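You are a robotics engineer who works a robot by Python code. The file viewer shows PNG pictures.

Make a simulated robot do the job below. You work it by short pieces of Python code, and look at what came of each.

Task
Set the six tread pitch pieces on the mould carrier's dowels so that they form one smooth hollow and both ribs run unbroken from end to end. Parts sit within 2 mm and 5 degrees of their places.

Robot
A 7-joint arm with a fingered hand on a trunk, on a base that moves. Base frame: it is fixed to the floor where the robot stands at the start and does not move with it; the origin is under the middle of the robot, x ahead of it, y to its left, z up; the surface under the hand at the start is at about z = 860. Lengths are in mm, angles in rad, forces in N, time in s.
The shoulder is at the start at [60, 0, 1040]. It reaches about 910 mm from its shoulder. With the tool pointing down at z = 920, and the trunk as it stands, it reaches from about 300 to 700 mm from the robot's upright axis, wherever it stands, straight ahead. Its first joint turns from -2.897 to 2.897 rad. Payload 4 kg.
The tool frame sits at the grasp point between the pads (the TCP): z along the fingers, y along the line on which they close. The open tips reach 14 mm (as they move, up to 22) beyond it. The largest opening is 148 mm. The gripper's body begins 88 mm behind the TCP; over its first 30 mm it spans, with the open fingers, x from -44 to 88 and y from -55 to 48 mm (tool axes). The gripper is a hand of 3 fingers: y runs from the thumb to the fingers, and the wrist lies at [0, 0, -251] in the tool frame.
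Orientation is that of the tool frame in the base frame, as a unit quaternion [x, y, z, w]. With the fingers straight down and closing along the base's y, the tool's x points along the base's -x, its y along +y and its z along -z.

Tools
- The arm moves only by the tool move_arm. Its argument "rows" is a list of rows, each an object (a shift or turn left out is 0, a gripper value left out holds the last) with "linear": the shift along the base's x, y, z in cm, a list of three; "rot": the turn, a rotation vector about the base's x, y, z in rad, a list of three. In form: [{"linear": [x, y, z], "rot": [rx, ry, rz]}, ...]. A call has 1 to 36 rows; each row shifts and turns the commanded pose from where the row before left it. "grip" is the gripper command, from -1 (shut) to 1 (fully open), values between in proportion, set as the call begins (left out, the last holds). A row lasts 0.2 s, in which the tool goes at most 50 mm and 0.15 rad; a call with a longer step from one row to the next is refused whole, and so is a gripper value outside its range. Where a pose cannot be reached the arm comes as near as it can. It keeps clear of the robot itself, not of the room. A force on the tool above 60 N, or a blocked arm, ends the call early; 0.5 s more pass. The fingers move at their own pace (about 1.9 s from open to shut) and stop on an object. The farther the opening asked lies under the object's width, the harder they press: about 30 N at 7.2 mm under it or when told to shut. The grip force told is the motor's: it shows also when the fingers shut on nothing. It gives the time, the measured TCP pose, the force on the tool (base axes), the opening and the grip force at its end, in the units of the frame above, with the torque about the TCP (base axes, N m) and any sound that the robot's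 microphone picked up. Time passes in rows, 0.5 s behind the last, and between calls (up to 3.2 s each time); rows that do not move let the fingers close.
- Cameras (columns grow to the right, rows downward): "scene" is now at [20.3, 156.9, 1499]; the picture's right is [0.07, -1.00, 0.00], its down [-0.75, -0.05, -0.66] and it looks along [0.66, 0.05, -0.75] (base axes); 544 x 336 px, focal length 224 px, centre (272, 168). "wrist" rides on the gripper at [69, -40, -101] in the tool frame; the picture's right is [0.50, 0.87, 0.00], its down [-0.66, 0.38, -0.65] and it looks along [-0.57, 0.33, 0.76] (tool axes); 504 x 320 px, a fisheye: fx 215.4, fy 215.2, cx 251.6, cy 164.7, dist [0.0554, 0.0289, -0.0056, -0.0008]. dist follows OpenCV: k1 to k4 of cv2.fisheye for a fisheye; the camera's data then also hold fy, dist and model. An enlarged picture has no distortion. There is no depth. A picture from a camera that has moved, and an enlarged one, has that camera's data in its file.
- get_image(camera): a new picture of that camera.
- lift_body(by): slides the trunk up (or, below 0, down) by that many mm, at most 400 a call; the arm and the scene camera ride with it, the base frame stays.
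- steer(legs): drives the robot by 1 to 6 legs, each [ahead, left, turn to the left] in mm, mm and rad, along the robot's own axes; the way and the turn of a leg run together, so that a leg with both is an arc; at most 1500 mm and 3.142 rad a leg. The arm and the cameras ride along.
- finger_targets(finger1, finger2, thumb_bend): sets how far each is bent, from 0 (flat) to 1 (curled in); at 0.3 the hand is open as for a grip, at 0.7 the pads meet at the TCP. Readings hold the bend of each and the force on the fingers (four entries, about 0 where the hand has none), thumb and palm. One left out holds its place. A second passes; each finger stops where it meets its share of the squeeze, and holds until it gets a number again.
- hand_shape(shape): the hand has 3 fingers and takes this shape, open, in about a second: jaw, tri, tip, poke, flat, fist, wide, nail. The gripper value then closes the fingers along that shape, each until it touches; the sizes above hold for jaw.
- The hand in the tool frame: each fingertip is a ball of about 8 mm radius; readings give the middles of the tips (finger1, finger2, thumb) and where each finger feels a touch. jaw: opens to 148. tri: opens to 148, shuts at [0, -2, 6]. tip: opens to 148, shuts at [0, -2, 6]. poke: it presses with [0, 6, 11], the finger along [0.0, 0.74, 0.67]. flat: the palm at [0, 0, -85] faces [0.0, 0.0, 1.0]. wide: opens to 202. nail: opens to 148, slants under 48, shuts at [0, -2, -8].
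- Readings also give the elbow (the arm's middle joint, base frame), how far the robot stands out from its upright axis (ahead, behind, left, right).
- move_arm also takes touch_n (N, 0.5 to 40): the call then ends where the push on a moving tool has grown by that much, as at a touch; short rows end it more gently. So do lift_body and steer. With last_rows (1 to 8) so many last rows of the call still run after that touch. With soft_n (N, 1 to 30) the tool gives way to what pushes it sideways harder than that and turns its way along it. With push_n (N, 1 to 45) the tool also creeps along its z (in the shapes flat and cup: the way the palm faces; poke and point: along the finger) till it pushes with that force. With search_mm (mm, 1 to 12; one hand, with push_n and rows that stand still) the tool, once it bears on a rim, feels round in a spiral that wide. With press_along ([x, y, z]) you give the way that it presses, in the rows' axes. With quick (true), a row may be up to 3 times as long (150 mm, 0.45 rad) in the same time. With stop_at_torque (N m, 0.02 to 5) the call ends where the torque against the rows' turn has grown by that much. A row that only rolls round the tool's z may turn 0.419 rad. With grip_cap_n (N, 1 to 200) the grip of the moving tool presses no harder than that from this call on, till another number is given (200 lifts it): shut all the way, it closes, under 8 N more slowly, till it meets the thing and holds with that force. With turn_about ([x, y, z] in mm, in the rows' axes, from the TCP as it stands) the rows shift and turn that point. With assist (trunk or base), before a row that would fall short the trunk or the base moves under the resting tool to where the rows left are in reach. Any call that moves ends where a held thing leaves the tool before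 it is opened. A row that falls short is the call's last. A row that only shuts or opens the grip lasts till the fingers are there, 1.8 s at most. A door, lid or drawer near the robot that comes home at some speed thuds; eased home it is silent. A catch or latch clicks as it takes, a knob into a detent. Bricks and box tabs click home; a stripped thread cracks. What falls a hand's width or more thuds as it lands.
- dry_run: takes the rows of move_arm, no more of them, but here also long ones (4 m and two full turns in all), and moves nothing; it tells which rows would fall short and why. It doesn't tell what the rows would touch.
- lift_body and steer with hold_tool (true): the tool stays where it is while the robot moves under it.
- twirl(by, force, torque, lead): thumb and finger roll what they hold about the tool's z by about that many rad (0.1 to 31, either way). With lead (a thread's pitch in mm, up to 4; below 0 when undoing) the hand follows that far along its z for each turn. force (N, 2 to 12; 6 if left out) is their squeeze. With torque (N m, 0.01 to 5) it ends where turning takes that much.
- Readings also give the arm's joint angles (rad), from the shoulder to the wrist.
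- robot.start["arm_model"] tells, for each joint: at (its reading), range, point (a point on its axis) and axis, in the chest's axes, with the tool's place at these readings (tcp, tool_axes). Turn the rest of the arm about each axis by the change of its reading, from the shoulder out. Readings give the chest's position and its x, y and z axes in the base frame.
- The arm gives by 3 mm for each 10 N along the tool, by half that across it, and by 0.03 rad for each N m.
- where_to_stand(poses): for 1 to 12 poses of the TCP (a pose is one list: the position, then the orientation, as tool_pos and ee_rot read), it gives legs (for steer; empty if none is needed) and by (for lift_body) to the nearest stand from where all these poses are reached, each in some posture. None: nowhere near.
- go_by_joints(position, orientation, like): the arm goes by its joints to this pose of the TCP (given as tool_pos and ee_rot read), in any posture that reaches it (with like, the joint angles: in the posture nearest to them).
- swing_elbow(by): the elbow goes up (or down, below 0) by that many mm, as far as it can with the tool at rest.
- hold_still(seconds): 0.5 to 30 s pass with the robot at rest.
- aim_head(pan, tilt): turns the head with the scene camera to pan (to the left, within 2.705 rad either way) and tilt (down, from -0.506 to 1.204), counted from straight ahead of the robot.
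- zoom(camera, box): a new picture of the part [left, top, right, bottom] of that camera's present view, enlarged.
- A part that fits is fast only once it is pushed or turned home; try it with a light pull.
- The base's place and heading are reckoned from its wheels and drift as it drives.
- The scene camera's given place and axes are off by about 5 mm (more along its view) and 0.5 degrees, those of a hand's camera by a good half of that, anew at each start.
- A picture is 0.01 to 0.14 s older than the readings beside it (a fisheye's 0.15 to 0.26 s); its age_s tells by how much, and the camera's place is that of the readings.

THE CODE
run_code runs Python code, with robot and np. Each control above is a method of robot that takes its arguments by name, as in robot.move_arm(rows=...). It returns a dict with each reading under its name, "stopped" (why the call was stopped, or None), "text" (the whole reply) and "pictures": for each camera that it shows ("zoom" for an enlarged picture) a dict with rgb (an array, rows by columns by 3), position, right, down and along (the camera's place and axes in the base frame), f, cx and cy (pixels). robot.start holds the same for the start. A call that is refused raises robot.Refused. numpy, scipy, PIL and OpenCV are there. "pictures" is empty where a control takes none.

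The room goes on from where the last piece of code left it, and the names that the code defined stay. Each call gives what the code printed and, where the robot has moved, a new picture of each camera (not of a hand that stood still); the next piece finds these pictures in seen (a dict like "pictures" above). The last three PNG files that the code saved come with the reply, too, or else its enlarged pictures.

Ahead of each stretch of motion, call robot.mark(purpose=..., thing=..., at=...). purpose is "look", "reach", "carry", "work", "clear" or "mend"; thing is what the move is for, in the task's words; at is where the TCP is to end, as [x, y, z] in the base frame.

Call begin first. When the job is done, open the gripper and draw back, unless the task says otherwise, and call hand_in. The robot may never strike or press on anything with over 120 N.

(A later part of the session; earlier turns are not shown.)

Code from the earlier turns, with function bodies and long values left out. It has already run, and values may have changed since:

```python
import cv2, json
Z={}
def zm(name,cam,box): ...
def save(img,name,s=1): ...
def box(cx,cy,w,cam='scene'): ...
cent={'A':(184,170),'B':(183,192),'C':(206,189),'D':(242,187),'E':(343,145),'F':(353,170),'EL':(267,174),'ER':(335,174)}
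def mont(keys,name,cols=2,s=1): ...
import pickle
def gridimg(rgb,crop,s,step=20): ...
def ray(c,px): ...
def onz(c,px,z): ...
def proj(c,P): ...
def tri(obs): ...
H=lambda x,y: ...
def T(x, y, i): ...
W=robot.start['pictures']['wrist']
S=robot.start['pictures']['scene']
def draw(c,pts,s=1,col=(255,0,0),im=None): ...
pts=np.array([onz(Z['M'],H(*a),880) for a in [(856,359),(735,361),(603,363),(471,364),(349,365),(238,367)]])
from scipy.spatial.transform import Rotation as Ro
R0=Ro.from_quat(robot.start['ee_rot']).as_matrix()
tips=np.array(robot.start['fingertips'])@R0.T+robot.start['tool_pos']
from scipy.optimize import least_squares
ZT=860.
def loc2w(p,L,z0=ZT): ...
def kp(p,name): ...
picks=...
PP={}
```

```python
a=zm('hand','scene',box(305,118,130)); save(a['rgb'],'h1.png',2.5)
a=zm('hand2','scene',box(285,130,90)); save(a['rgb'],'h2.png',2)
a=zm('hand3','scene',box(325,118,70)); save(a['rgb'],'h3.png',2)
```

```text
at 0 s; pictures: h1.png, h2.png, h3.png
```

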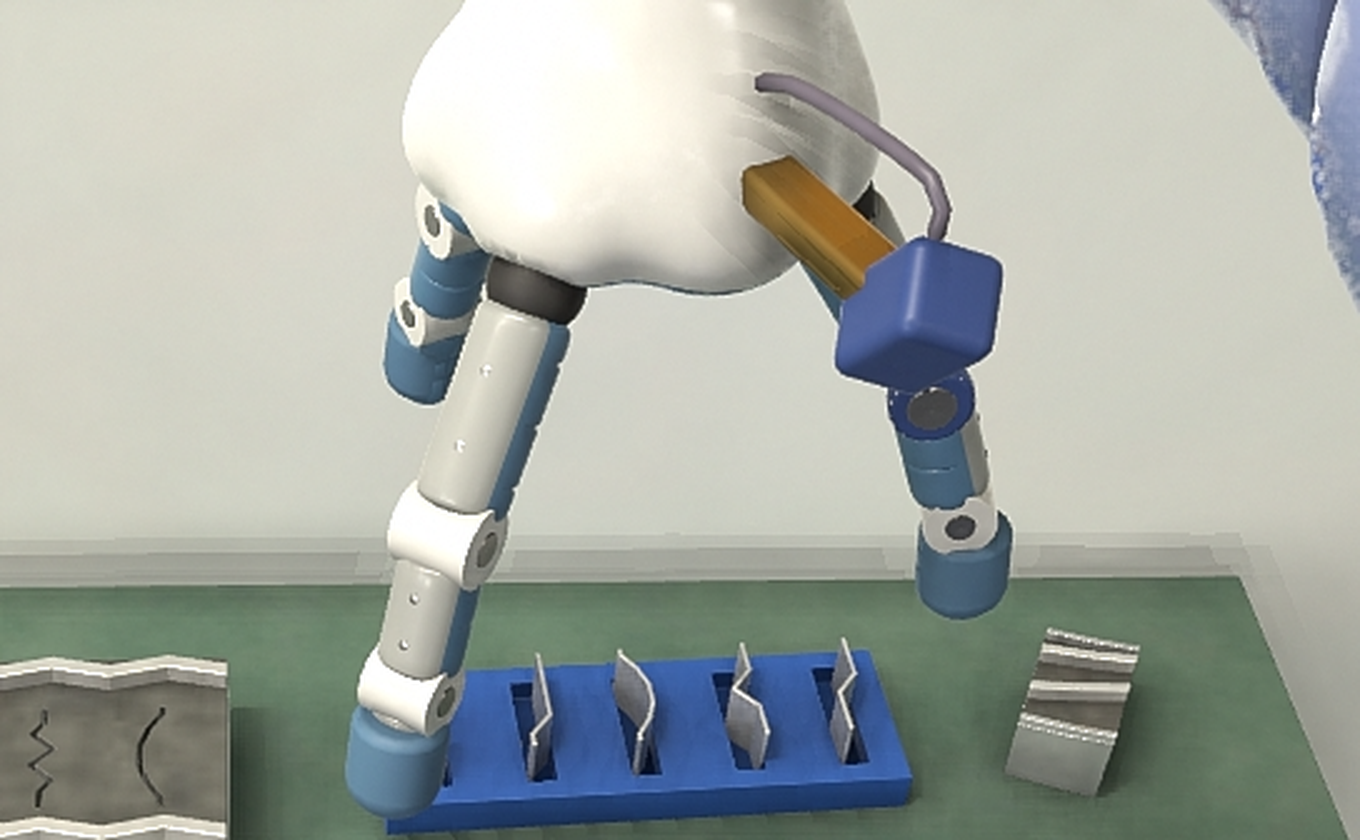

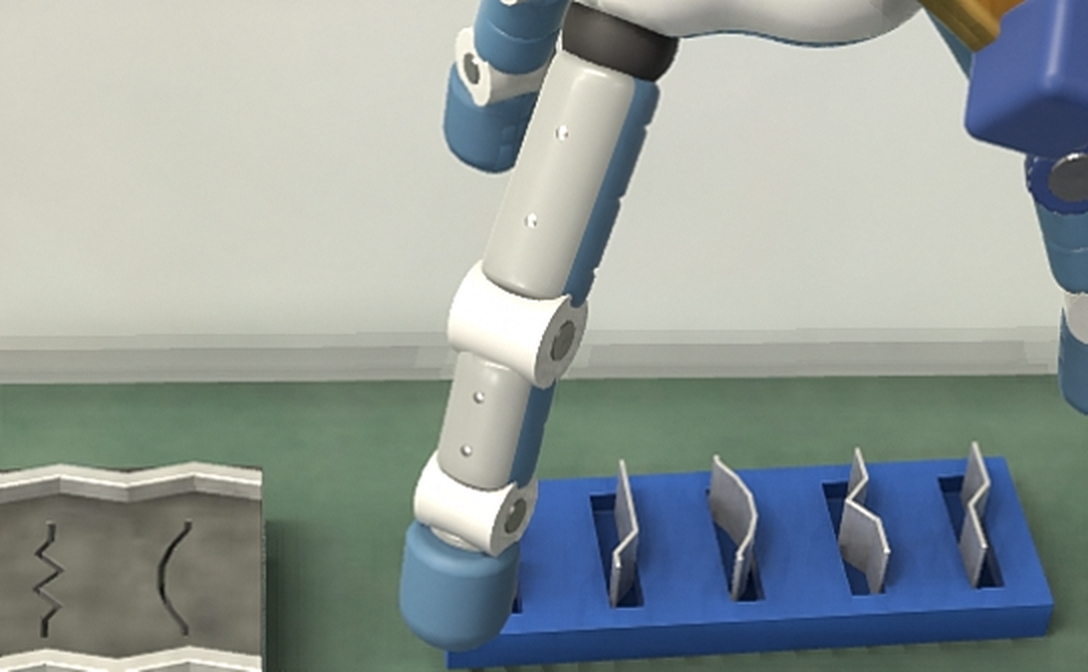

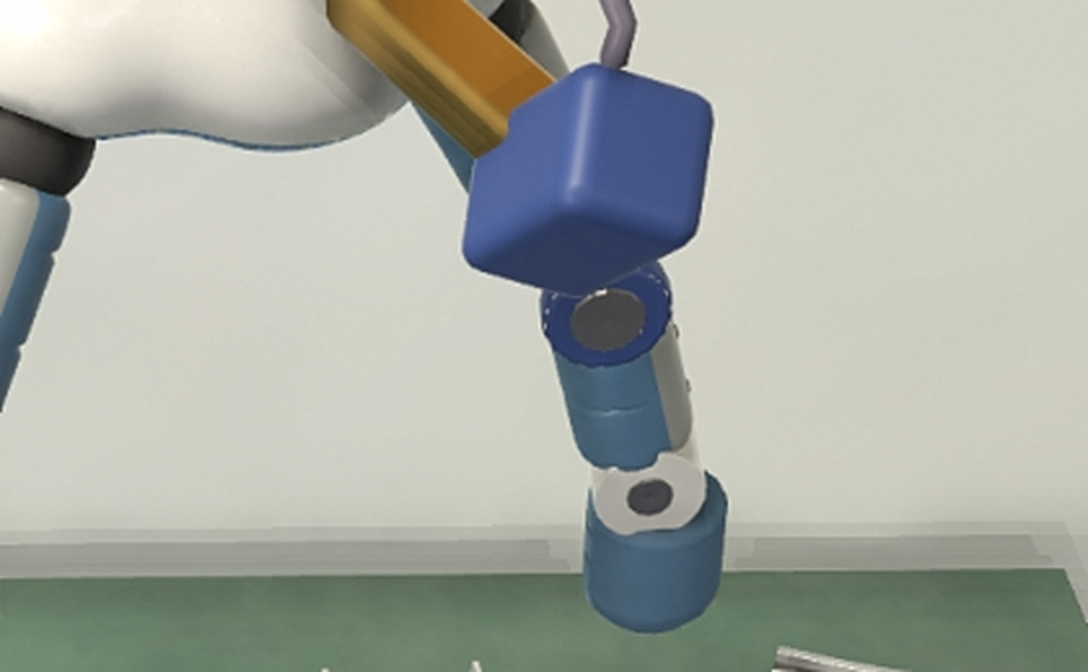

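```python
lib=r'''
import numpy as np, cv2
from scipy.optimize import least_squares
from scipy.spatial.transform import Rotation as Ro
from scipy.ndimage import map_coordinates, gaussian_filter
def projc(c,P):
    P=np.atleast_2d(P)-c['position']
    q=P@np.linalg.inv(np.array([c['right'],c['down'],c['along']]))
    if c.get('model')=='fisheye':
        r=np.hypot(q[:,0],q[:,1]); th=np.arctan2(r,q[:,2]); k=c['dist']
        td=th*(1+k[0]*th**2+k[1]*th**4+k[2]*th**6+k[3]*th**8)
        return np.c_[c['cx']+c['f']*td*q[:,0]/r,c['cy']+c['fy']*td*q[:,1]/r]
    return np.c_[c['cx']+c['f']*q[:,0]/q[:,2],c['cy']+c['f']*q[:,1]/q[:,2]]
def corr(c,d):
    # d: rot (rad, camera axes), trans (mm, camera axes)
    M=np.array([c['right'],c['down'],c['along']]).T
    U,_,Vt=np.linalg.svd(M); M=U@Vt
    N=M@Ro.from_rotvec(d[:3]).as_matrix()
    o=dict(c); o['position']=c['position']+M@np.asarray(d[3:6]); o['right'],o['down'],o['along']=N.T
    return o
BOXT=np.array([[0,1,3],[0,3,2],[4,5,7],[4,7,6],[0,1,5],[0,5,4],[2,3,7],[2,7,6],[0,2,6],[0,6,4],[1,3,7],[1,7,5]])
def piece_geom(s):
    # returns edges (n,2,3), kinds, hexahedra (m,8,3)
    w,D=s['w'],s['D']; us=[-w/2,0,w/2]; hs=[s['h0'],(s['h0']+s['h1'])/2-w*w/8/s['R'],s['h1']]
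    E=[];K=[];B=[]
    def e(a,b,k): E.append([a,b]);K.append(k)
    lh,lw,rw,rh=s['lh'],s['lw'],s['rw'],s['rh']
    ra=[s['a0'],(s['a0']+s['a1'])/2,s['a1']]; rb=[s['b0'],(s['b0']+s['b1'])/2,s['b1']]
    for i in (0,2):
        e([us[i],-D/2,0],[us[i],D/2,0],'bot')
        for v in (-D/2,D/2): e([us[i],v,0],[us[i],v,hs[i]],'vert')
        for v0,v1 in [(-D/2+lw,ra[i]-rw/2),(ra[i]+rw/2,rb[i]-rw/2),(rb[i]+rw/2,D/2-lw)]:
            e([us[i],v0,hs[i]],[us[i],v1,hs[i]],'side')
        for r in (ra,rb): e([us[i],r[i]-rw/2,hs[i]+rh],[us[i],r[i]+rw/2,hs[i]+rh],'ribend')
    for sv in (-1,1):
        e([-w/2,sv*D/2,0],[w/2,sv*D/2,0],'bot')
    for i in (0,1):
        j=i+1
        for sv in (-1,1):
            e([us[i],sv*D/2,hs[i]+lh],[us[j],sv*D/2,hs[j]+lh],'lipo')
            e([us[i],sv*(D/2-lw),hs[i]+lh],[us[j],sv*(D/2-lw),hs[j]+lh],'lipi')
            e([us[i],sv*(D/2-lw),hs[i]],[us[j],sv*(D/2-lw),hs[j]],'lipb')
            B.append([[us[k],sv*v,z] for k in (i,j) for v in (D/2-lw,D/2) for z in (hs[k],hs[k]+lh)])
            for r in (ra,rb):
                e([us[i],r[i]+sv*rw/2,hs[i]+rh],[us[j],r[j]+sv*rw/2,hs[j]+rh],'rib')
                e([us[i],r[i]+sv*rw/2,hs[i]],[us[j],r[j]+sv*rw/2,hs[j]],'ribb')
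        for r in (ra,rb): B.append([[us[k],r[k]+v,z] for k in (i,j) for v in (-rw/2,rw/2) for z in (hs[k],hs[k]+rh)])
        B.append([[us[k],v,z] for k in (i,j) for v in (-D/2,D/2) for z in (0,hs[k])])
    return np.array(E,float),K,np.array(B,float)
def occluded(P,C,tris,eps=0.25):
    if len(tris)==0: return np.zeros(len(P),bool)
    d=C-P; L=np.linalg.norm(d,axis=1); d=d/L[:,None]
    v0=tris[:,0]; e1=tris[:,1]-v0; e2=tris[:,2]-v0
    out=np.zeros(len(P),bool)
    for a in range(0,len(P),300):
        dd=d[a:a+300,None]; h=np.cross(dd,e2[None]); det=(h*e1[None]).sum(-1); det[np.abs(det)<1e-9]=1e-9
        s=P[a:a+300,None]-v0[None]; u=(s*h).sum(-1)/det; q=np.cross(s,e1[None]); v=(q*dd).sum(-1)/det; t=(q*e2[None]).sum(-1)/det
        out[a:a+300]=((u>=0)&(v>=0)&(u+v<=1)&(t>eps)&(t<L[a:a+300,None])).any(1)
    return out
def prep(c,sig):
    key=('_g',sig)
    if key not in c: c[key]=[gaussian_filter(c['rgb'][...,i].astype(float),sig) for i in range(3)]
    return c[key]
def search(c,px,n,rng,sig):
    G=prep(c,sig); ts=np.arange(-rng-0.75,rng+0.751,0.25)
    tn=np.c_[-n[:,1],n[:,0]]
    prof=0
    for o in (-1.5,0,1.5):
        X=px[:,None,:]+n[:,None,:]*ts[None,:,None]+o*tn[:,None,:]-0.5
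        prof=prof+np.stack([map_coordinates(g,[X[...,1],X[...,0]],order=1,mode='nearest') for g in G],-1)/3
    g=np.linalg.norm(prof[:,4:]-prof[:,:-4],axis=-1); tt=ts[2:-2]
    ismax=np.zeros_like(g,bool); ismax[:,1:-1]=(g[:,1:-1]>=g[:,:-2])&(g[:,1:-1]>=g[:,2:])
    sc=np.sqrt(g)*ismax*np.exp(-(tt/(rng*1.0))**2/2)[None]
    i=sc.argmax(1); r=np.arange(len(i)); i=np.clip(i,1,len(tt)-2)
    a,b,cc=g[r,i-1],g[r,i],g[r,i+1]
    off=np.clip(0.5*(a-cc)/np.minimum(a-2*b+cc,-1e-6),-1,1)*0.25
    return tt[i]+off,b*ismax[r,i]
def xf(E,R,t): return E@R.T+t
def Rz(a): return Ro.from_rotvec([0,0,a]).as_matrix()
def samples(c,E,K,tris,step=5,kinds=None,mask=None):
    idx=[];ts=[]
    A=projc(c,E[:,0]);Bp=projc(c,E[:,1]); L=np.linalg.norm(A-Bp,axis=1)
    front=((E[:,0]-c['position'])@c['along']>10)&((E[:,1]-c['position'])@c['along']>10)
    for i in range(len(E)):
        if (kinds and K[i] not in kinds) or not front[i] or L[i]<4: continue
        n=int(min(max(L[i]/step,1),120)); t=(np.arange(n)+1)/(n+1)
        idx+=[i]*n; ts+=list(t)
    idx=np.array(idx,int);ts=np.array(ts)
    P=E[idx,0]*(1-ts[:,None])+E[idx,1]*ts[:,None]; px=projc(c,P)
    h,w=c['rgb'].shape[:2]
    ok=(px[:,0]>4)&(px[:,0]<w-4)&(px[:,1]>4)&(px[:,1]<h-4)
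    if mask is not None:
        ok[ok]&=~mask[px[ok,1].astype(int),px[ok,0].astype(int)]
    idx,ts,P,px=idx[ok],ts[ok],P[ok],px[ok]
    if len(P):
        ok=~occluded(P,c['position'],tris); idx,ts,P,px=idx[ok],ts[ok],P[ok],px[ok]
    d=projc(c,P+0.01*(E[idx,1]-E[idx,0]))-px; d/=np.linalg.norm(d,axis=1)[:,None]+1e-12
    return idx,ts,px,np.c_[-d[:,1],d[:,0]]
def fit(p0,build,free,prior=None,rngs=(5,3,2),sig=1.0,step=5,kinds=None,gmin=3,verbose=True,fs=0.5):
    # p0 dict; build(p)-> list of (cam_raw, cam_corrected, E,K,hexes); prior: {name:(val,sd)} or callable
    p=dict(p0)
    for rng in rngs:
        obs=[]
        for raw,c,E,K,B in build(p):
            tris=B[:,BOXT].reshape(-1,3,3)
            idx,ts,px,n=samples(c,E,K,tris,step,kinds,raw.get('mask'))
            if len(idx)==0: obs.append(None); continue
            k=raw.get('k',1.0)
            off,g=search(raw,px,n,rng*k,sig*k); ok=g>gmin/k
            obs.append((idx[ok],ts[ok],(px+n*off[:,None])[ok],n[ok],np.minimum(g[ok]*k/12,1)/k*raw.get('wt',1)))
        def res(x,split=False):
            q=dict(p); q.update(zip(free,x)); out=[]
            for (raw,c,E,K,B),o in zip(build(q),obs):
                if o is None: out.append(np.zeros(0)); continue
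                idx,ts,tg,n,wt=o
                P=E[idx,0]*(1-ts[:,None])+E[idx,1]*ts[:,None]
                r=((projc(c,P)-tg)*n).sum(1)*wt
                f=fs*max(1,rng/2)
                out.append(r if split else np.sign(r)*f*np.sqrt(np.log1p((r/f)**2)))
            if split: return out
            if callable(prior): out.append(np.asarray(prior(q)))
            elif prior: out.append(np.array([(q[k]-v)/s for k,(v,s) in prior.items()]))
            return np.concatenate(out)
        r=least_squares(res,[p[k] for k in free],x_scale='jac',max_nfev=12)
        p.update(zip(free,r.x))
    if verbose: print('med res',[(len(o),round(float(np.median(np.abs(o))),2)) for o in res(r.x,True) if len(o)])
    try: p['_sd']=dict(zip(free,np.sqrt(np.diag(np.linalg.pinv(r.jac.T@r.jac)))))
    except Exception: pass
    return p
def overlay(raw,c,E,K,B,s=2,kinds=None,im=None,col=(255,0,0)):
    if im is None: im=cv2.resize(np.ascontiguousarray(raw['rgb']),None,fx=s,fy=s,interpolation=cv2.INTER_CUBIC)
    idx,ts,px,n=samples(c,E,K,B[:,BOXT].reshape(-1,3,3),3,kinds,raw.get('mask'))
    for q in px*s: im[int(q[1]),int(q[0])]=col; im[int(q[1])-1,int(q[0])]=col
    return im
'''
open('lib.py','w').write(lib); exec(lib)
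SH=dict(D=54.5,R=260,lh=2.,lw=3.,rw=4.,rh=4.)
P={}
P.update(SH); P['zt']=860.
for k,v in PP.items():
    P.update({k+'x':v[0],k+'y':v[1],k+'t':v[2],k+'w':v[3],k+'h0':v[5]-2,k+'h1':v[6]-2,k+'a0':v[7],k+'b0':v[8],k+'a1':v[9],k+'b1':v[10]})
def shp(p,k):
    s={n:p[n] for n in SH}; s.update({n:p[k+n] for n in ('w','h0','h1','a0','b0','a1','b1')}); return s
def pgeom(p,k):
    E,K,B=piece_geom(shp(p,k)); R=Rz(p[k+'t']); t=np.array([p[k+'x'],p[k+'y'],p['zt']])
    return xf(E,R,t),K,xf(B,R,t)
for k in cent: Z['s'+k]['k']=2.0
def b1(p): return [(Z['s'+k],Z['s'+k])+pgeom(p,k) for k in 'ABCDEF']
import time; t0=time.time()
free=[k+n for k in 'ABCDEF' for n in ('x','y','t','w','h0','h1','a0','b0','a1','b1')]+['D','lh','lw','rw','rh']
P1=fit(P,b1,free,rngs=(2.5,2,1.5),step=8)
print(time.time()-t0)
def showp(p):
    print({n:round(p[n],2) for n in SH})
    for k in 'ABCDEF': print(k,np.array([p[k+n] for n in ('x','y','t','w','h0','h1','a0','b0','a1','b1')]))
showp(P1)
ims=[overlay(*v,s=2)[60:640,250:850] for v in b1(P1)]
save(np.vstack([np.hstack(ims[:3]),np.hstack(ims[3:])]),'o.png')
```

```text
med res [(259, 0.09), (283, 0.17), (218, 0.08), (340, 0.14), (217, 0.25), (281, 0.12)]
6.225860595703125
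{'D': np.float64(54.88), 'R': 260, 'lh': np.float64(3.07), 'lw': np.float64(2.81), 'rw': np.float64(4.29), 'rh': np.float64(-0.0)}
A [528.87 513.91  -0.56  41.31  28.95  25.76 -12.46   6.65  -5.78  17.35]
B [422.87 480.49  -0.15  29.14  37.42  48.02 -12.95   5.24  -5.01  12.26]
C [451.38 410.22   1.5   29.25  34.9   29.11  -8.4   14.   -19.62  -0.23]
D [462.26 289.5   -0.54  41.99  27.1   34.91   3.16  20.4  -11.73   6.44]
E [704.9  -79.94   1.26  35.34  28.46  26.23 -22.99  -5.84 -18.99   4.02]
F [565.07 -96.18   1.65  35.06  48.44  35.92 -17.11   3.16  -8.48  13.79]
at 0 s; pictures: o.png
```

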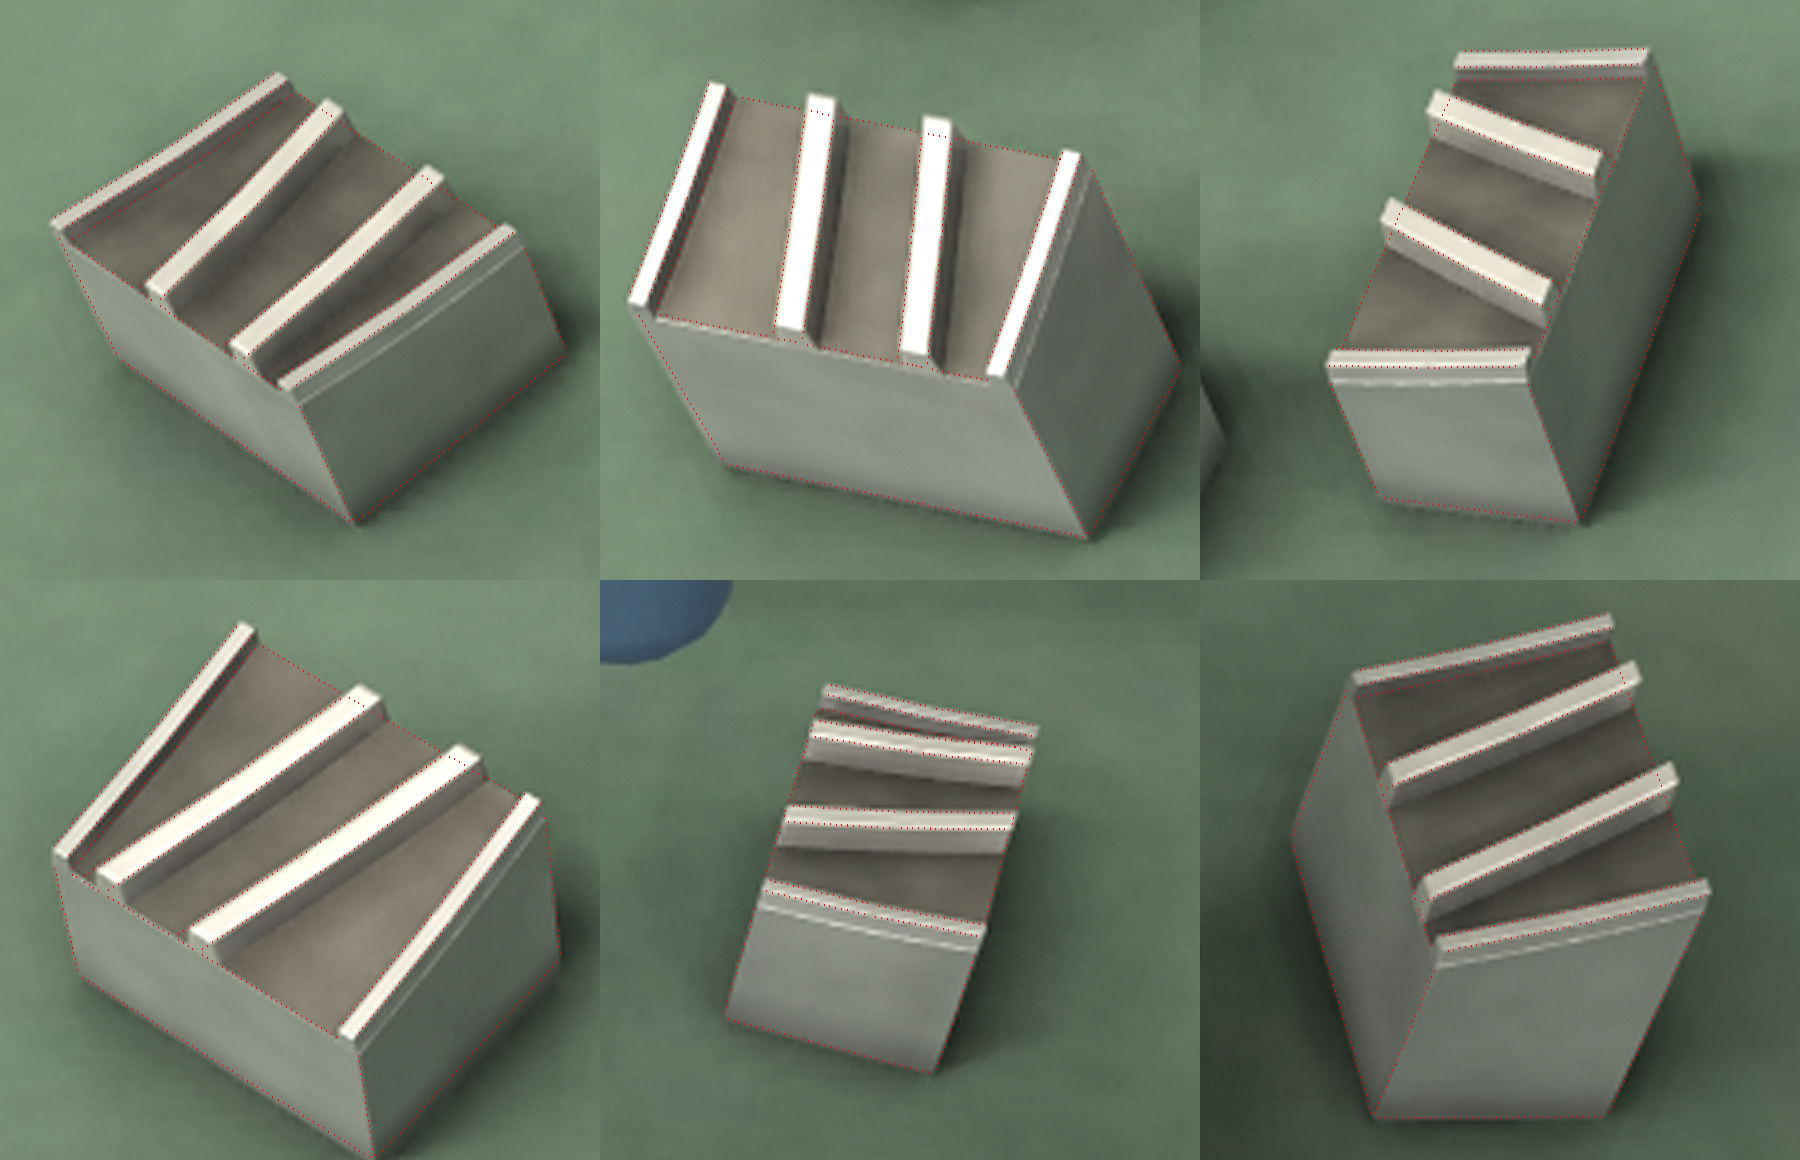

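```python
P=dict(P1); P.update(lh=3.,rh=4.5,rw=4.2)
for k,v in PP.items(): P.update({k+'a0':v[7],k+'b0':v[8],k+'a1':v[9],k+'b1':v[10]})
free=[k+n for k in 'ABCDEF' for n in ('x','y','t','w','h0','h1','a0','b0','a1','b1')]+['D']
P=fit(P,b1,free,rngs=(2,1.5),step=8)
P1=fit(P,b1,free+['lh','lw','rw','rh','R'],rngs=(1.2,1.2),step=8)
showp(P1)
ims=[overlay(*v,s=2)[60:640,250:850] for v in b1(P1)]
save(np.vstack([np.hstack(ims[:3]),np.hstack(ims[3:])]),'o.png')
zm('sCL','scene',box(280,178,50)); zm('sCR','scene',box(322,178,50))
mont(['sCL','sCR'],'c.png',cols=1,s=2)
```

```text
med res [(207, 0.11), (234, 0.16), (197, 0.17), (289, 0.2), (186, 0.21), (251, 0.14)]
med res [(210, 0.1), (235, 0.16), (196, 0.15), (296, 0.23), (183, 0.23), (249, 0.11)]
{'D': np.float64(54.86), 'R': np.float64(230.04), 'lh': np.float64(3.33), 'lw': np.float64(2.79), 'rw': np.float64(4.29), 'rh': np.float64(5.55)}
A [528.85 513.93  -0.56  41.26  28.76  25.55 -17.26   1.91 -10.29  12.79]
B [422.82 480.39  -0.15  29.02  37.34  48.09 -15.06   2.98  -7.04   9.84]
C [451.36 410.21   1.5   29.23  34.64  28.97  -5.26  16.65 -16.64   2.36]
D [461.98 289.37  -0.54  41.85  27.3   35.28  -0.55  16.52 -15.28   2.82]
E [704.9  -79.98   1.25  35.31  28.23  25.97 -16.86   0.08 -12.9    9.97]
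F [565.07 -96.17   1.65  35.03  48.21  35.69 -13.76   6.26  -5.01  17.  ]
at 0 s; pictures: o.png, c.png
```

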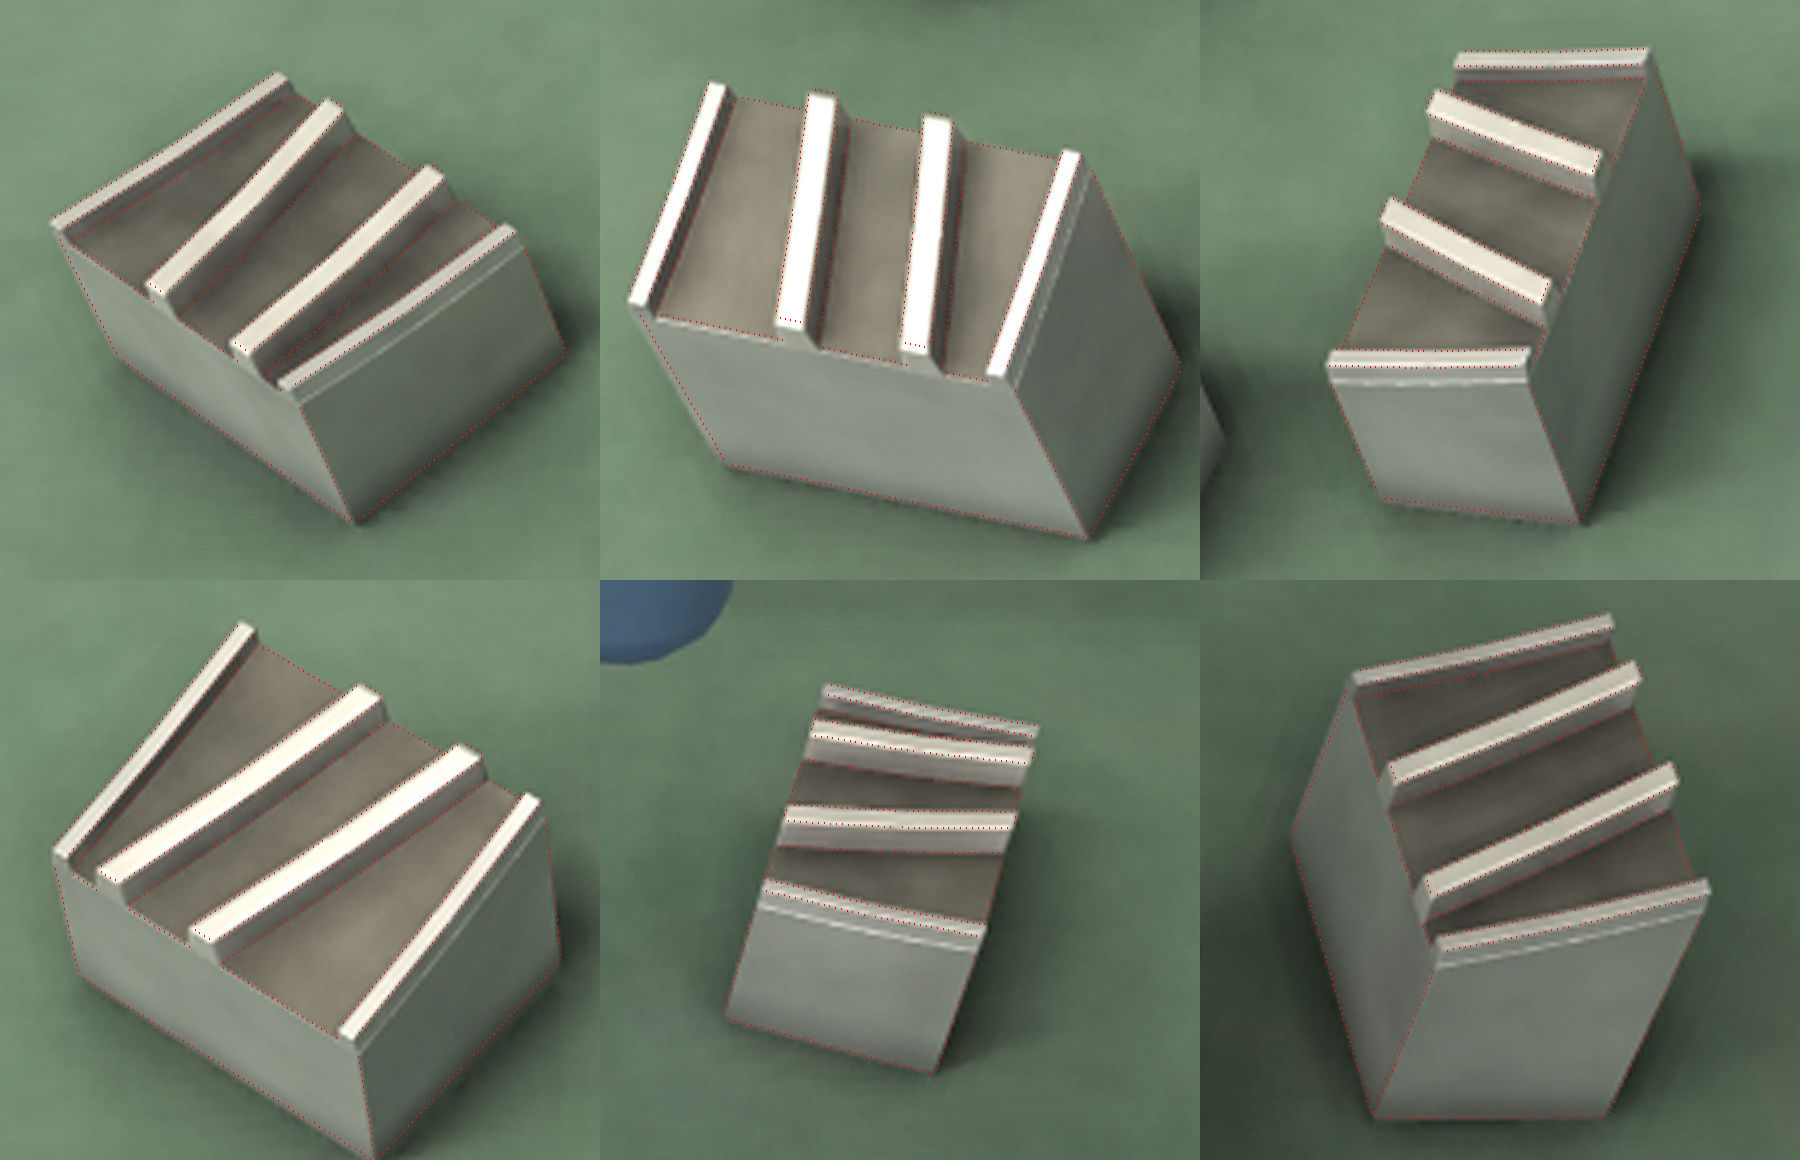

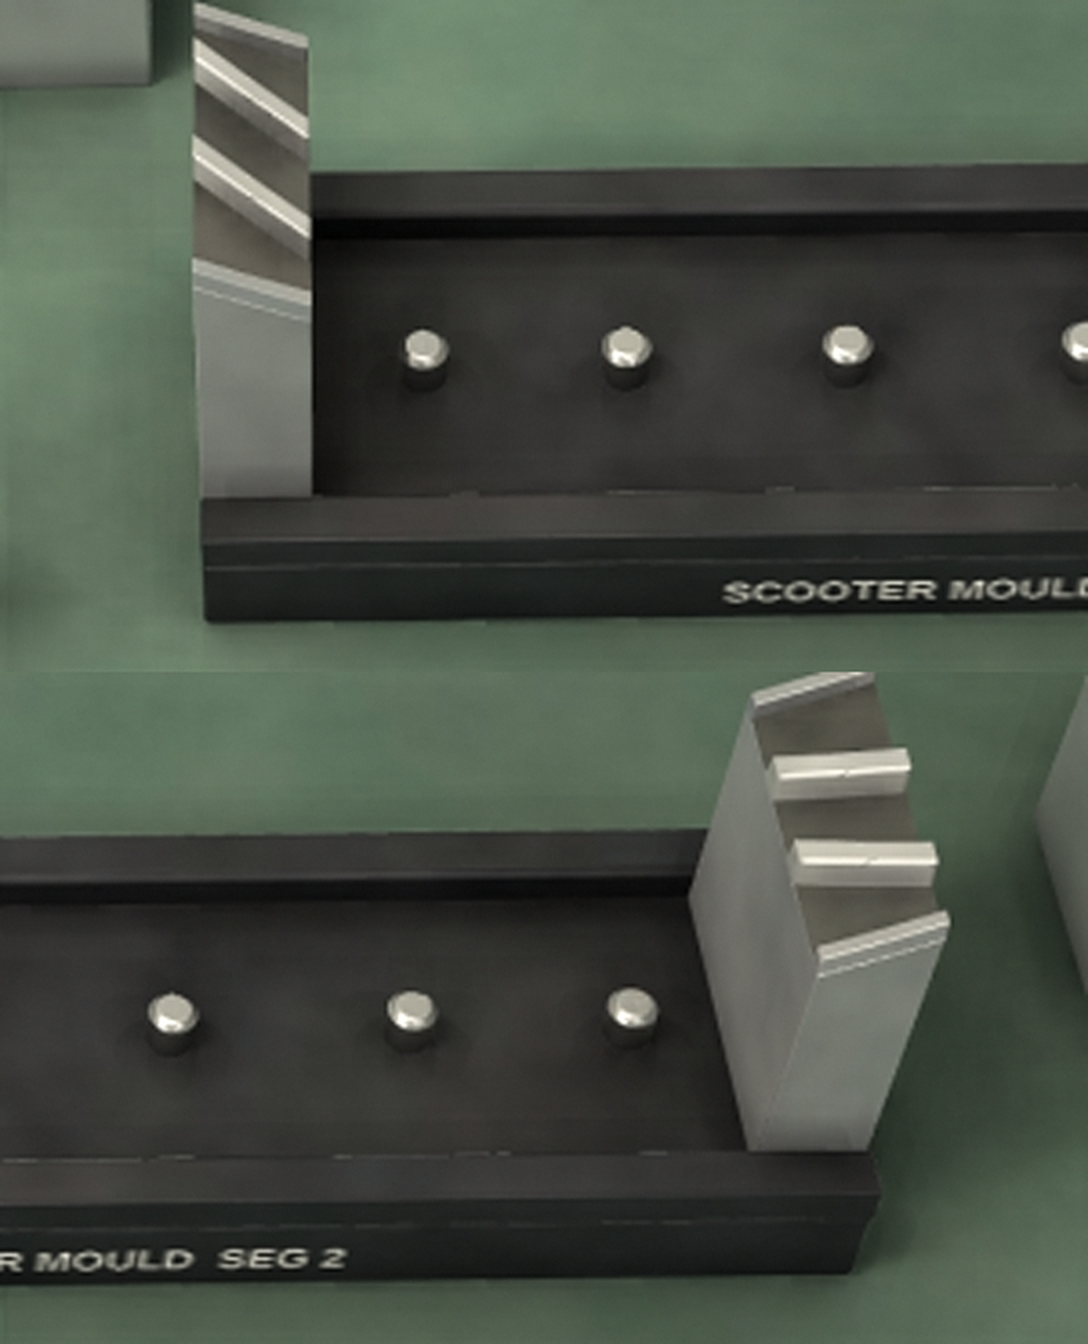

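```python
def boxgeom(u0,u1,v0,v1,z0,z1,k,bot=True):
    V=np.array([[u,v,z] for u in (u0,u1) for v in (v0,v1) for z in (z0,z1)],float)
    ed=[(1,3),(5,7),(1,5),(3,7),(0,1),(2,3),(4,5),(6,7)]+([(0,2),(4,6),(0,4),(2,6)] if bot else [])
    return [[V[a],V[b]] for a,b in ed],[k]*len(ed),V
def carrier_geom(p):
    E=[];K=[];B=[]
    hb,hr,hd=p['hb'],p['hr'],p['hd']; vi,vo=p['vi'],p['vo']
    for sv in (-1,1):
        e,k,V=boxgeom(-p['Lr'],p['Lr'],sv*vi,sv*vo,hb,hb+hr,'rail',bot=False); E+=e[:4];K+=k[:4];B.append(V)
        E.append([[-p['Li'],sv*vi,hb],[p['Li'],sv*vi,hb]]);K.append('rail')
        E.append([[-p['Lb'],sv*vo,0],[p['Lb'],sv*vo,0]]);K.append('cbot')
    B.append(boxgeom(-p['Lb'],p['Lb'],-vo,vo,0,hb,'x')[2])
    a=np.linspace(0,2*np.pi,9)
    for i in range(6):
        for r,z,kk in ((p['rt'],hb+hd,'dow'),):
            C=np.c_[p['d%d'%i]+r*np.cos(a),r*np.sin(a),np.full(9,z)]
            for j in range(8): E.append([C[j],C[j+1]]);K.append(kk)
    E=np.array(E,float);B=np.array(B)
    for k,sg in (('L',1),('R',-1)):
        e,kk,b=piece_geom(shp(p,k)); t=np.array([sg*(p['Li']+p[k+'w']/2),0,hb])
        E=np.r_[E,e+t];K+=kk;B=np.r_[B,b+t]
    return E,K,B
def cgeom(p):
    E,K,B=carrier_geom(p); R=Rz(p['ct']); t=np.array([p['cx'],p['cy'],p['zt']])
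    return xf(E,R,t),K,xf(B,R,t)
def c2w(p,L): return xf(np.array(L,float),Rz(p['ct']),np.array([p['cx'],p['cy'],p['zt']]))
P=dict(P1); P.update(lh=3.2,rh=5.3)
cl,cr=Z['sCL'],Z['sCR']; cl['k']=cr['k']=1.8
U=lambda x,y:(x/2,y/2); V_=lambda x,y:(x/2,y/2-336)
P.update(cx=517,cy=91,ct=1.66,hb=14,hr=6,hd=8,vi=28.5,vo=37.5,Lr=127,Lb=126,Li=108,rt=2.5,Lw=18,Rw=18,Lh0=48,Lh1=57,Rh0=57,Rh1=48,La0=-6,Lb0=14,La1=-16,Lb1=3,Ra0=-6,Rb0=14,Ra1=-10,Rb1=7)
for i,d in enumerate([90,57,21,-18,-57,-93]): P['d%d'%i]=d
def mk(p):
    hb,hr,hd=p['hb'],p['hr'],p['hd'];D=p['D'];Li=p['Li'];lh=p['lh'];rh=p['rh']
    return [(cl,U(424,345),[p['d0'],0,hb+hd]),(cl,U(626,342),[p['d1'],0,hb+hd]),(cl,U(848,340),[p['d2'],0,hb+hd]),
     (cr,V_(174,1008),[p['d3'],0,hb+hd]),(cr,V_(413,1006),[p['d4'],0,hb+hd]),(cr,V_(634,1003),[p['d5'],0,hb+hd]),
     (cl,U(205,622),[p['Lb'],p['vo'],0]),(cr,V_(853,1273),[-p['Lb'],p['vo'],0]),(cl,U(202,543),[p['Lr'],p['vo'],hb+hr]),(cl,U(202,497),[p['Lr'],p['vi'],hb+hr]),
     (cr,V_(880,1195),[-p['Lr'],p['vo'],hb+hr]),(cr,V_(872,1151),[-p['Lr'],p['vi'],hb+hr]),(cl,U(203,568),[p['Lr'],p['vo'],hb]),(cr,V_(690,900),[-Li,-D/2,hb]),(cl,U(312,239),[Li,-D/2,hb]),
     (cl,U(311,175),[Li,-p['vo'],hb+hr]),(cl,U(311,219),[Li,-p['vi'],hb+hr]),
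     (cl,U(307,36),[Li,-D/2,hb+p['Lh0']+lh]),(cl,U(195,2),[Li+p['Lw'],-D/2,hb+p['Lh1']+lh]),(cl,U(310,304),[Li,D/2,hb+p['Lh0']+lh]),(cl,U(193,272),[Li+p['Lw'],D/2,hb+p['Lh1']+lh]),
     (cr,V_(752,696),[-Li,-D/2,hb+p['Rh1']+lh]),(cr,V_(820,963),[-Li,D/2,hb+p['Rh1']+lh]),(cr,V_(949,922),[-Li-p['Rw'],D/2,hb+p['Rh0']+lh]),
     (cl,U(308,127),[Li,p['La0'],hb+p['Lh0']+rh]),(cl,U(309,229),[Li,p['Lb0'],hb+p['Lh0']+rh]),(cl,U(194,47),[Li+p['Lw'],p['La1'],hb+p['Lh1']+rh]),(cl,U(193,143),[Li+p['Lw'],p['Lb1'],hb+p['Lh1']+rh]),
     (cr,V_(774,768),[-Li,p['Ra1'],hb+p['Rh1']+rh]),(cr,V_(795,853),[-Li,p['Rb1'],hb+p['Rh1']+rh]),(cr,V_(908,758),[-Li-p['Rw'],p['Ra0'],hb+p['Rh0']+rh]),(cr,V_(936,853),[-Li-p['Rw'],p['Rb0'],hb+p['Rh0']+rh])]
cfree=['cx','cy','ct','hb','hr','hd','vi','vo','Lr','Lb','Li']+['d%d'%i for i in range(6)]+[k+n for k in 'LR' for n in ('w','h0','h1','a0','b0','a1','b1')]
def res(x):
    q=dict(P);q.update(zip(cfree,x)); return np.concatenate([projc(c,c2w(q,L))[0]-px for c,px,L in mk(q)])
r=least_squares(res,[P[k] for k in cfree]); P.update(zip(cfree,r.x)); print({k:round(float(P[k]),2) for k in cfree},np.abs(r.fun).max())
# joint fit with camera corrections
for n in 'sw':
    for i in range(6): P[n+'c%d'%i]=0.
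def cc(p,raw,n): return corr(raw,[p[n+'c%d'%i] for i in range(6)])
def b2(p):
    g=cgeom(p)
    return [(Z['s'+k],cc(p,Z['s'+k],'s'))+pgeom(p,k) for k in 'ABCDEF']+[(Z[k],cc(p,Z[k],'s'))+g for k in ('sCL','sCR','sEL','sER')]
P2=fit(P,b2,free+cfree+['rt'],rngs=(1.5,1.2),step=8)
showp(P2);print({k:round(float(P2[k]),2) for k in cfree+['rt']})
v=b2(P2); save(np.vstack([overlay(*v[6]),overlay(*v[7])]),'o.png')
```

```text
{'cx': 518.39, 'cy': 94.3, 'ct': 1.66, 'hb': 15.62, 'hr': 5.15, 'hd': 7.02, 'vi': 28.72, 'vo': 37.94, 'Lr': 125.26, 'Lb': 125.23, 'Li': 107.82, 'd0': 89.65, 'd1': 56.99, 'd2': 21.07, 'd3': -17.8, 'd4': -56.55, 'd5': -92.42, 'Lw': 17.58, 'Lh0': 48.28, 'Lh1': 56.38, 'La0': -6.33, 'Lb0': 14.3, 'La1': -16.01, 'Lb1': 3.7, 'Rw': 17.53, 'Rh0': 56.89, 'Rh1': 47.39, 'Ra0': -3.63, 'Rb0': 15.65, 'Ra1': -10.22, 'Rb1': 7.19} 2.0729464570580944
med res [(209, 0.1), (244, 0.17), (197, 0.18), (295, 0.24), (183, 0.19), (249, 0.11), (397, 0.15), (387, 0.18), (328, 0.17), (314, 0.22)]
<string>:127: RuntimeWarning: invalid value encountered in sqrt
{'D': np.float64(54.86), 'R': np.float64(230.04), 'lh': 3.2, 'lw': np.float64(2.79), 'rw': np.float64(4.29), 'rh': 5.3}
A [528.91 513.99  -0.56  41.29  28.8   25.57 -17.14   2.01 -10.2   12.87]
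B [422.81 480.41  -0.15  29.02  37.39  48.13 -15.05   3.    -7.03   9.92]
C [451.38 410.2    1.5   29.24  34.79  29.03  -5.28  16.64 -16.67   2.33]
D [462.03 289.42  -0.54  41.85  27.32  35.18  -0.46  16.63 -15.17   2.93]
E [704.91 -80.     1.25  35.31  28.34  26.1  -16.93   0.03 -12.97   9.99]
F [565.08 -96.17   1.65  35.05  48.32  35.79 -13.76   6.26  -5.07  16.97]
{'cx': 517.69, 'cy': 94.36, 'ct': 1.66, 'hb': 16.1, 'hr': 6.01, 'hd': 8.01, 'vi': 28.19, 'vo': 37.93, 'Lr': 125.38, 'Lb': -29973004.53, 'Li': 107.68, 'd0': 89.78, 'd1': 56.89, 'd2': 21.07, 'd3': -18.08, 'd4': -56.74, 'd5': -92.36, 'Lw': 17.66, 'Lh0': 48.35, 'Lh1': 56.84, 'La0': -6.01, 'Lb0': 14.0, 'La1': -15.65, 'Lb1': 4.23, 'Rw': 17.69, 'Rh0': 56.61, 'Rh1': 48.29, 'Ra0': -3.8, 'Rb0': 15.2, 'Ra1': -9.67, 'Rb1': 7.39, 'rt': 2.71}
at 0 s; pictures: o.png
```

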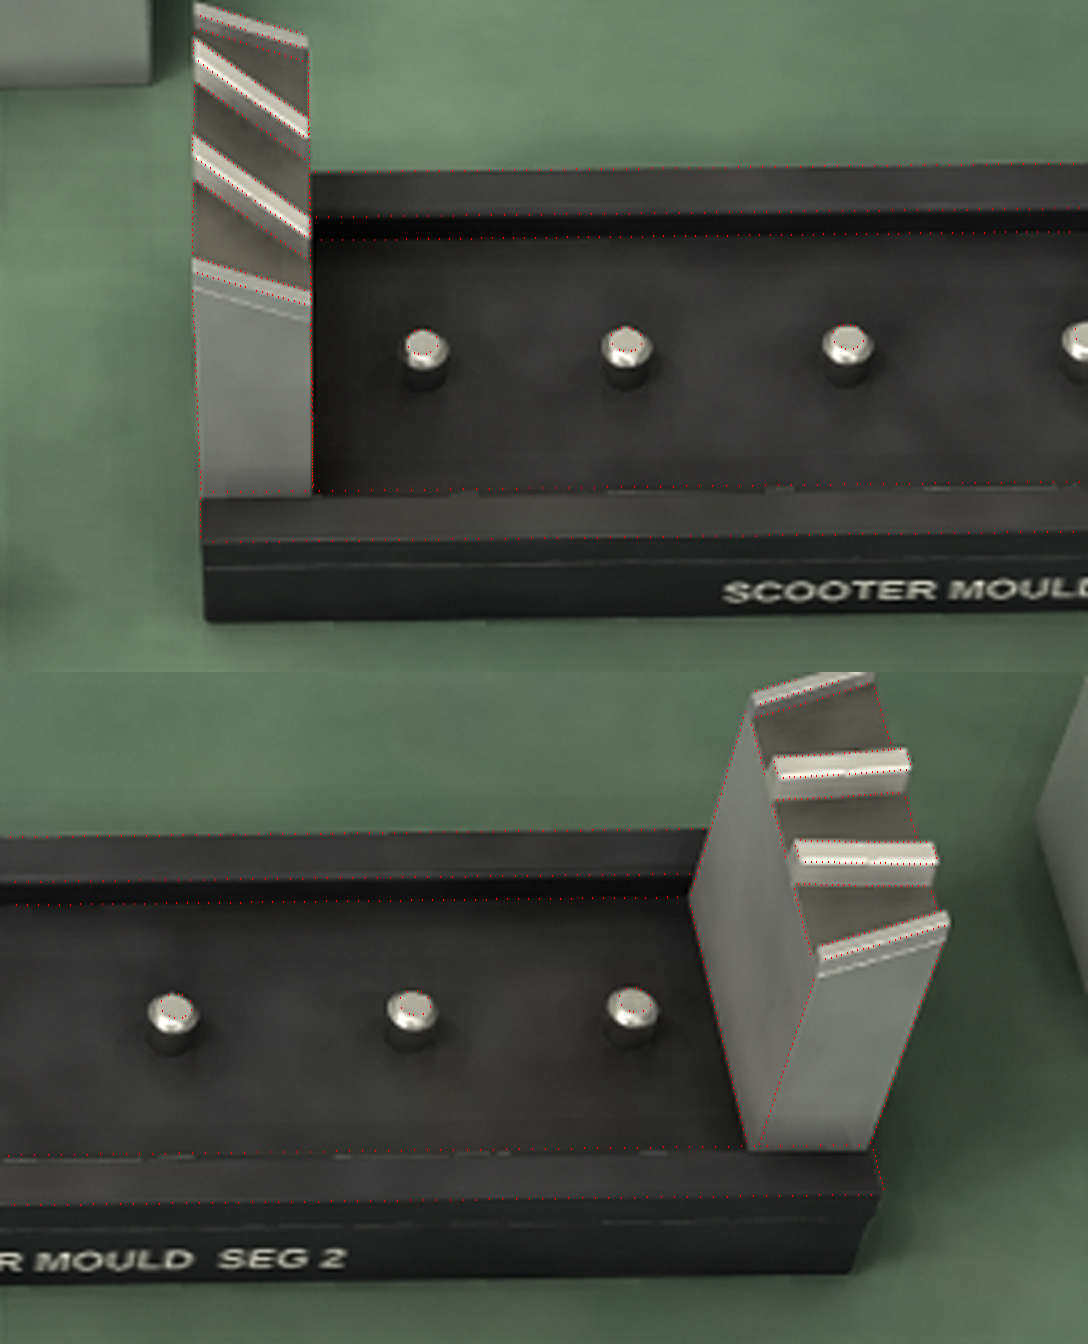

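```python
def bluemask(c,close=61,dil=9):
    f=cv2.GaussianBlur(c['rgb'],(0,0),1.5).astype(int)
    m=((f[...,2]-f[...,0]>22)&(f[...,2]>f[...,1]+3)).astype(np.uint8)
    m=cv2.morphologyEx(m,cv2.MORPH_OPEN,np.ones((3,3),np.uint8))
    m=cv2.morphologyEx(m,cv2.MORPH_CLOSE,cv2.getStructuringElement(cv2.MORPH_ELLIPSE,(close,close)))
    c['mask']=cv2.dilate(m,np.ones((dil,dil),np.uint8))>0
P=dict(P2); P.update(Lb=125.5,Lr=125.7,Li=108,hb=16,hr=6,hd=8,D=55,Lw=17.6,Rw=17.6)
for i,d in enumerate([90,57,21,-18,-57,-93]): P['d%d'%i]=d
arc=lambda u:25.5+(48.4-25.5)*(u/108)**2
P['R']=255
for k,w,u0,u1 in [('F',35.2,108,72),('C',29.2,72,42),('A',41.2,42,0),('E',35.2,36,0),('D',41.2,36,78),('B',29.2,78,108)]:
    P[k+'w']=w;P[k+'h0']=arc(u0);P[k+'h1']=arc(u1)
zm('w3','wrist',box(215,78,90,'wrist')); zm('w4','wrist',box(150,60,90,'wrist')); zm('w5','wrist',box(300,105,85,'wrist')); zm('w6','wrist',box(350,148,80,'wrist'))
WV=['w3','w4','w5','w6']
for k in WV: bluemask(Z[k],121); Z[k]['k']=1.5
def allg(p,keys):
    gs=[cgeom(p) if k=='c' else pgeom(p,k) for k in keys]
    return np.concatenate([g[0] for g in gs]),sum([g[1] for g in gs],[]),np.concatenate([g[2] for g in gs])
# rough init from point pairs
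prs=[(Z['M'],H(*a),Z['w1'],H(*b),24) for a,b in [((856,357),(615,447)),((735,359),(718,494)),((603,361),(824,543)),((471,362),(923,588))]]
prs+=[(Z['sF'],T(984,389,1),Z['w1'],H(381,326),0),(Z['sF'],T(1133,388,1),Z['w1'],H(266,272),0),(Z['sD'],T(1115,856,3),Z['w2'],H(378,282),0),(Z['sD'],T(1233,722,3),Z['w2'],H(255,347),0),
 (Z['sC'],T(412,816,2),Z['w2'],H(664,449),0),(Z['sC'],T(488,605,2),Z['w2'],H(533,574),0),(Z['sA'],T(394,380,0),Z['w2'],H(690,721),0),(Z['sA'],T(530,268,0),Z['w2'],H(584,763),0)]
camfree=[n+'c%d'%i for n in 'sw' for i in range(6)]
campri={'sc%d'%i:(0,0.009 if i<3 else 5) for i in range(6)}; campri.update({'wc%d'%i:(0,0.005 if i<3 else 2.5) for i in range(6)})
def res(x):
    q=dict(P);q.update(zip(camfree,x))
    return np.r_[np.concatenate([(onz(cc(q,a,'s'),pa,860+h)-onz(cc(q,b,'w'),pb,860+h))[:2] for a,pa,b,pb,h in prs]),[q[k]/s for k,(v,s) in campri.items()]]
r=least_squares(res,np.zeros(12),x_scale='jac'); print(r.x*np.array([1000]*3+[1]*3+[1000]*3+[1]*3),r.fun)
Q=dict(P); Q.update(zip(camfree,r.x))
for k in 'ABCDEFc':
    c=Z['sA']; px=projc(c,[P[k+'x'],P[k+'y'],880])[0]; w=onz(cc(Q,c,'s'),px,880); Q[k+'x'],Q[k+'y']=w[:2]
def b3(p):
    g=cgeom(p)
    o=[(Z['s'+k],cc(p,Z['s'+k],'s'))+pgeom(p,k) for k in 'ABCDEF']+[(Z[k],cc(p,Z[k],'s'))+g for k in ('sCL','sCR')]
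    o+=[(Z[k],cc(p,Z[k],'w'))+allg(p,ks) for k,ks in (('w3','c'),('w4','cF'),('w5','cD'),('w6','AC'))]
    return o
posefree=[k+n for k in 'ABCDEFc' for n in 'xyt']
pri=dict(campri); pri['zt']=(860,3)
P3=fit(Q,b3,posefree+camfree+['zt'],prior=pri,rngs=(4,2.5,1.5),step=10)
def showc(p): print('scene',np.array([p['sc%d'%i]*(1000 if i<3 else 1) for i in range(6)]),'wrist',np.array([p['wc%d'%i]*(1000 if i<3 else 1) for i in range(6)]),'zt',round(p['zt'],2),'carrier',np.array([p['cx'],p['cy']]),round(p['ct'],4))
showc(P3);showp(P3)
v=b3(P3); ims=[overlay(*x,s=1.5) for x in v[8:]]
save(np.vstack([np.hstack(ims[:2]),np.hstack(ims[2:])]),'o.png')
```

```text
[ 0.07  9.36  1.72  5.55  0.92 -5.87  1.83 -1.15 -0.88  0.75 -0.38  2.93] [ 0.53  0.23  0.32  0.5  -0.04  0.62  0.21  1.1  -0.51 -0.49 -0.45 -0.23 -0.53  0.25  1.3  -1.06 -0.45  0.37 -0.16 -1.44  0.36  1.26 -0.41 -0.89  0.01  1.04
  0.19  1.11  0.18 -1.17  0.37 -0.23 -0.18  0.3  -0.15  1.17]
med res [(162, 0.07), (193, 0.24), (152, 0.21), (225, 0.25), (142, 0.24), (195, 0.15), (364, 0.15), (354, 0.19), (343, 0.23), (329, 0.2), (342, 0.36), (212, 0.32)]
scene [-1.36  5.    3.65  7.57 -1.76 -3.57] wrist [-3.42  0.38  1.51  1.59 -0.64  2.38] zt 861.82 carrier [517.38  82.69] 1.6536
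{'D': 55, 'R': 255, 'lh': 3.2, 'lw': np.float64(2.79), 'rw': np.float64(4.29), 'rh': 5.3}
A [530.34 502.89  -0.56  41.2   28.96  25.5  -17.14   2.01 -10.2   12.87]
B [424.16 469.97  -0.16  29.2   37.44  48.4  -15.05   3.    -7.03   9.92]
C [452.19 399.38   1.49  29.2   35.68  28.96  -5.28  16.64 -16.67   2.33]
D [461.44 278.07  -0.56  41.2   28.04  37.44  -0.46  16.63 -15.17   2.93]
E [704.34 -93.41   1.25  35.2   28.04  25.5  -16.93   0.03 -12.97   9.99]
F [ 563.79 -108.67    1.65   35.2    48.4    35.68  -13.76    6.26   -5.07   16.97]
at 0 s; pictures: o.png
```

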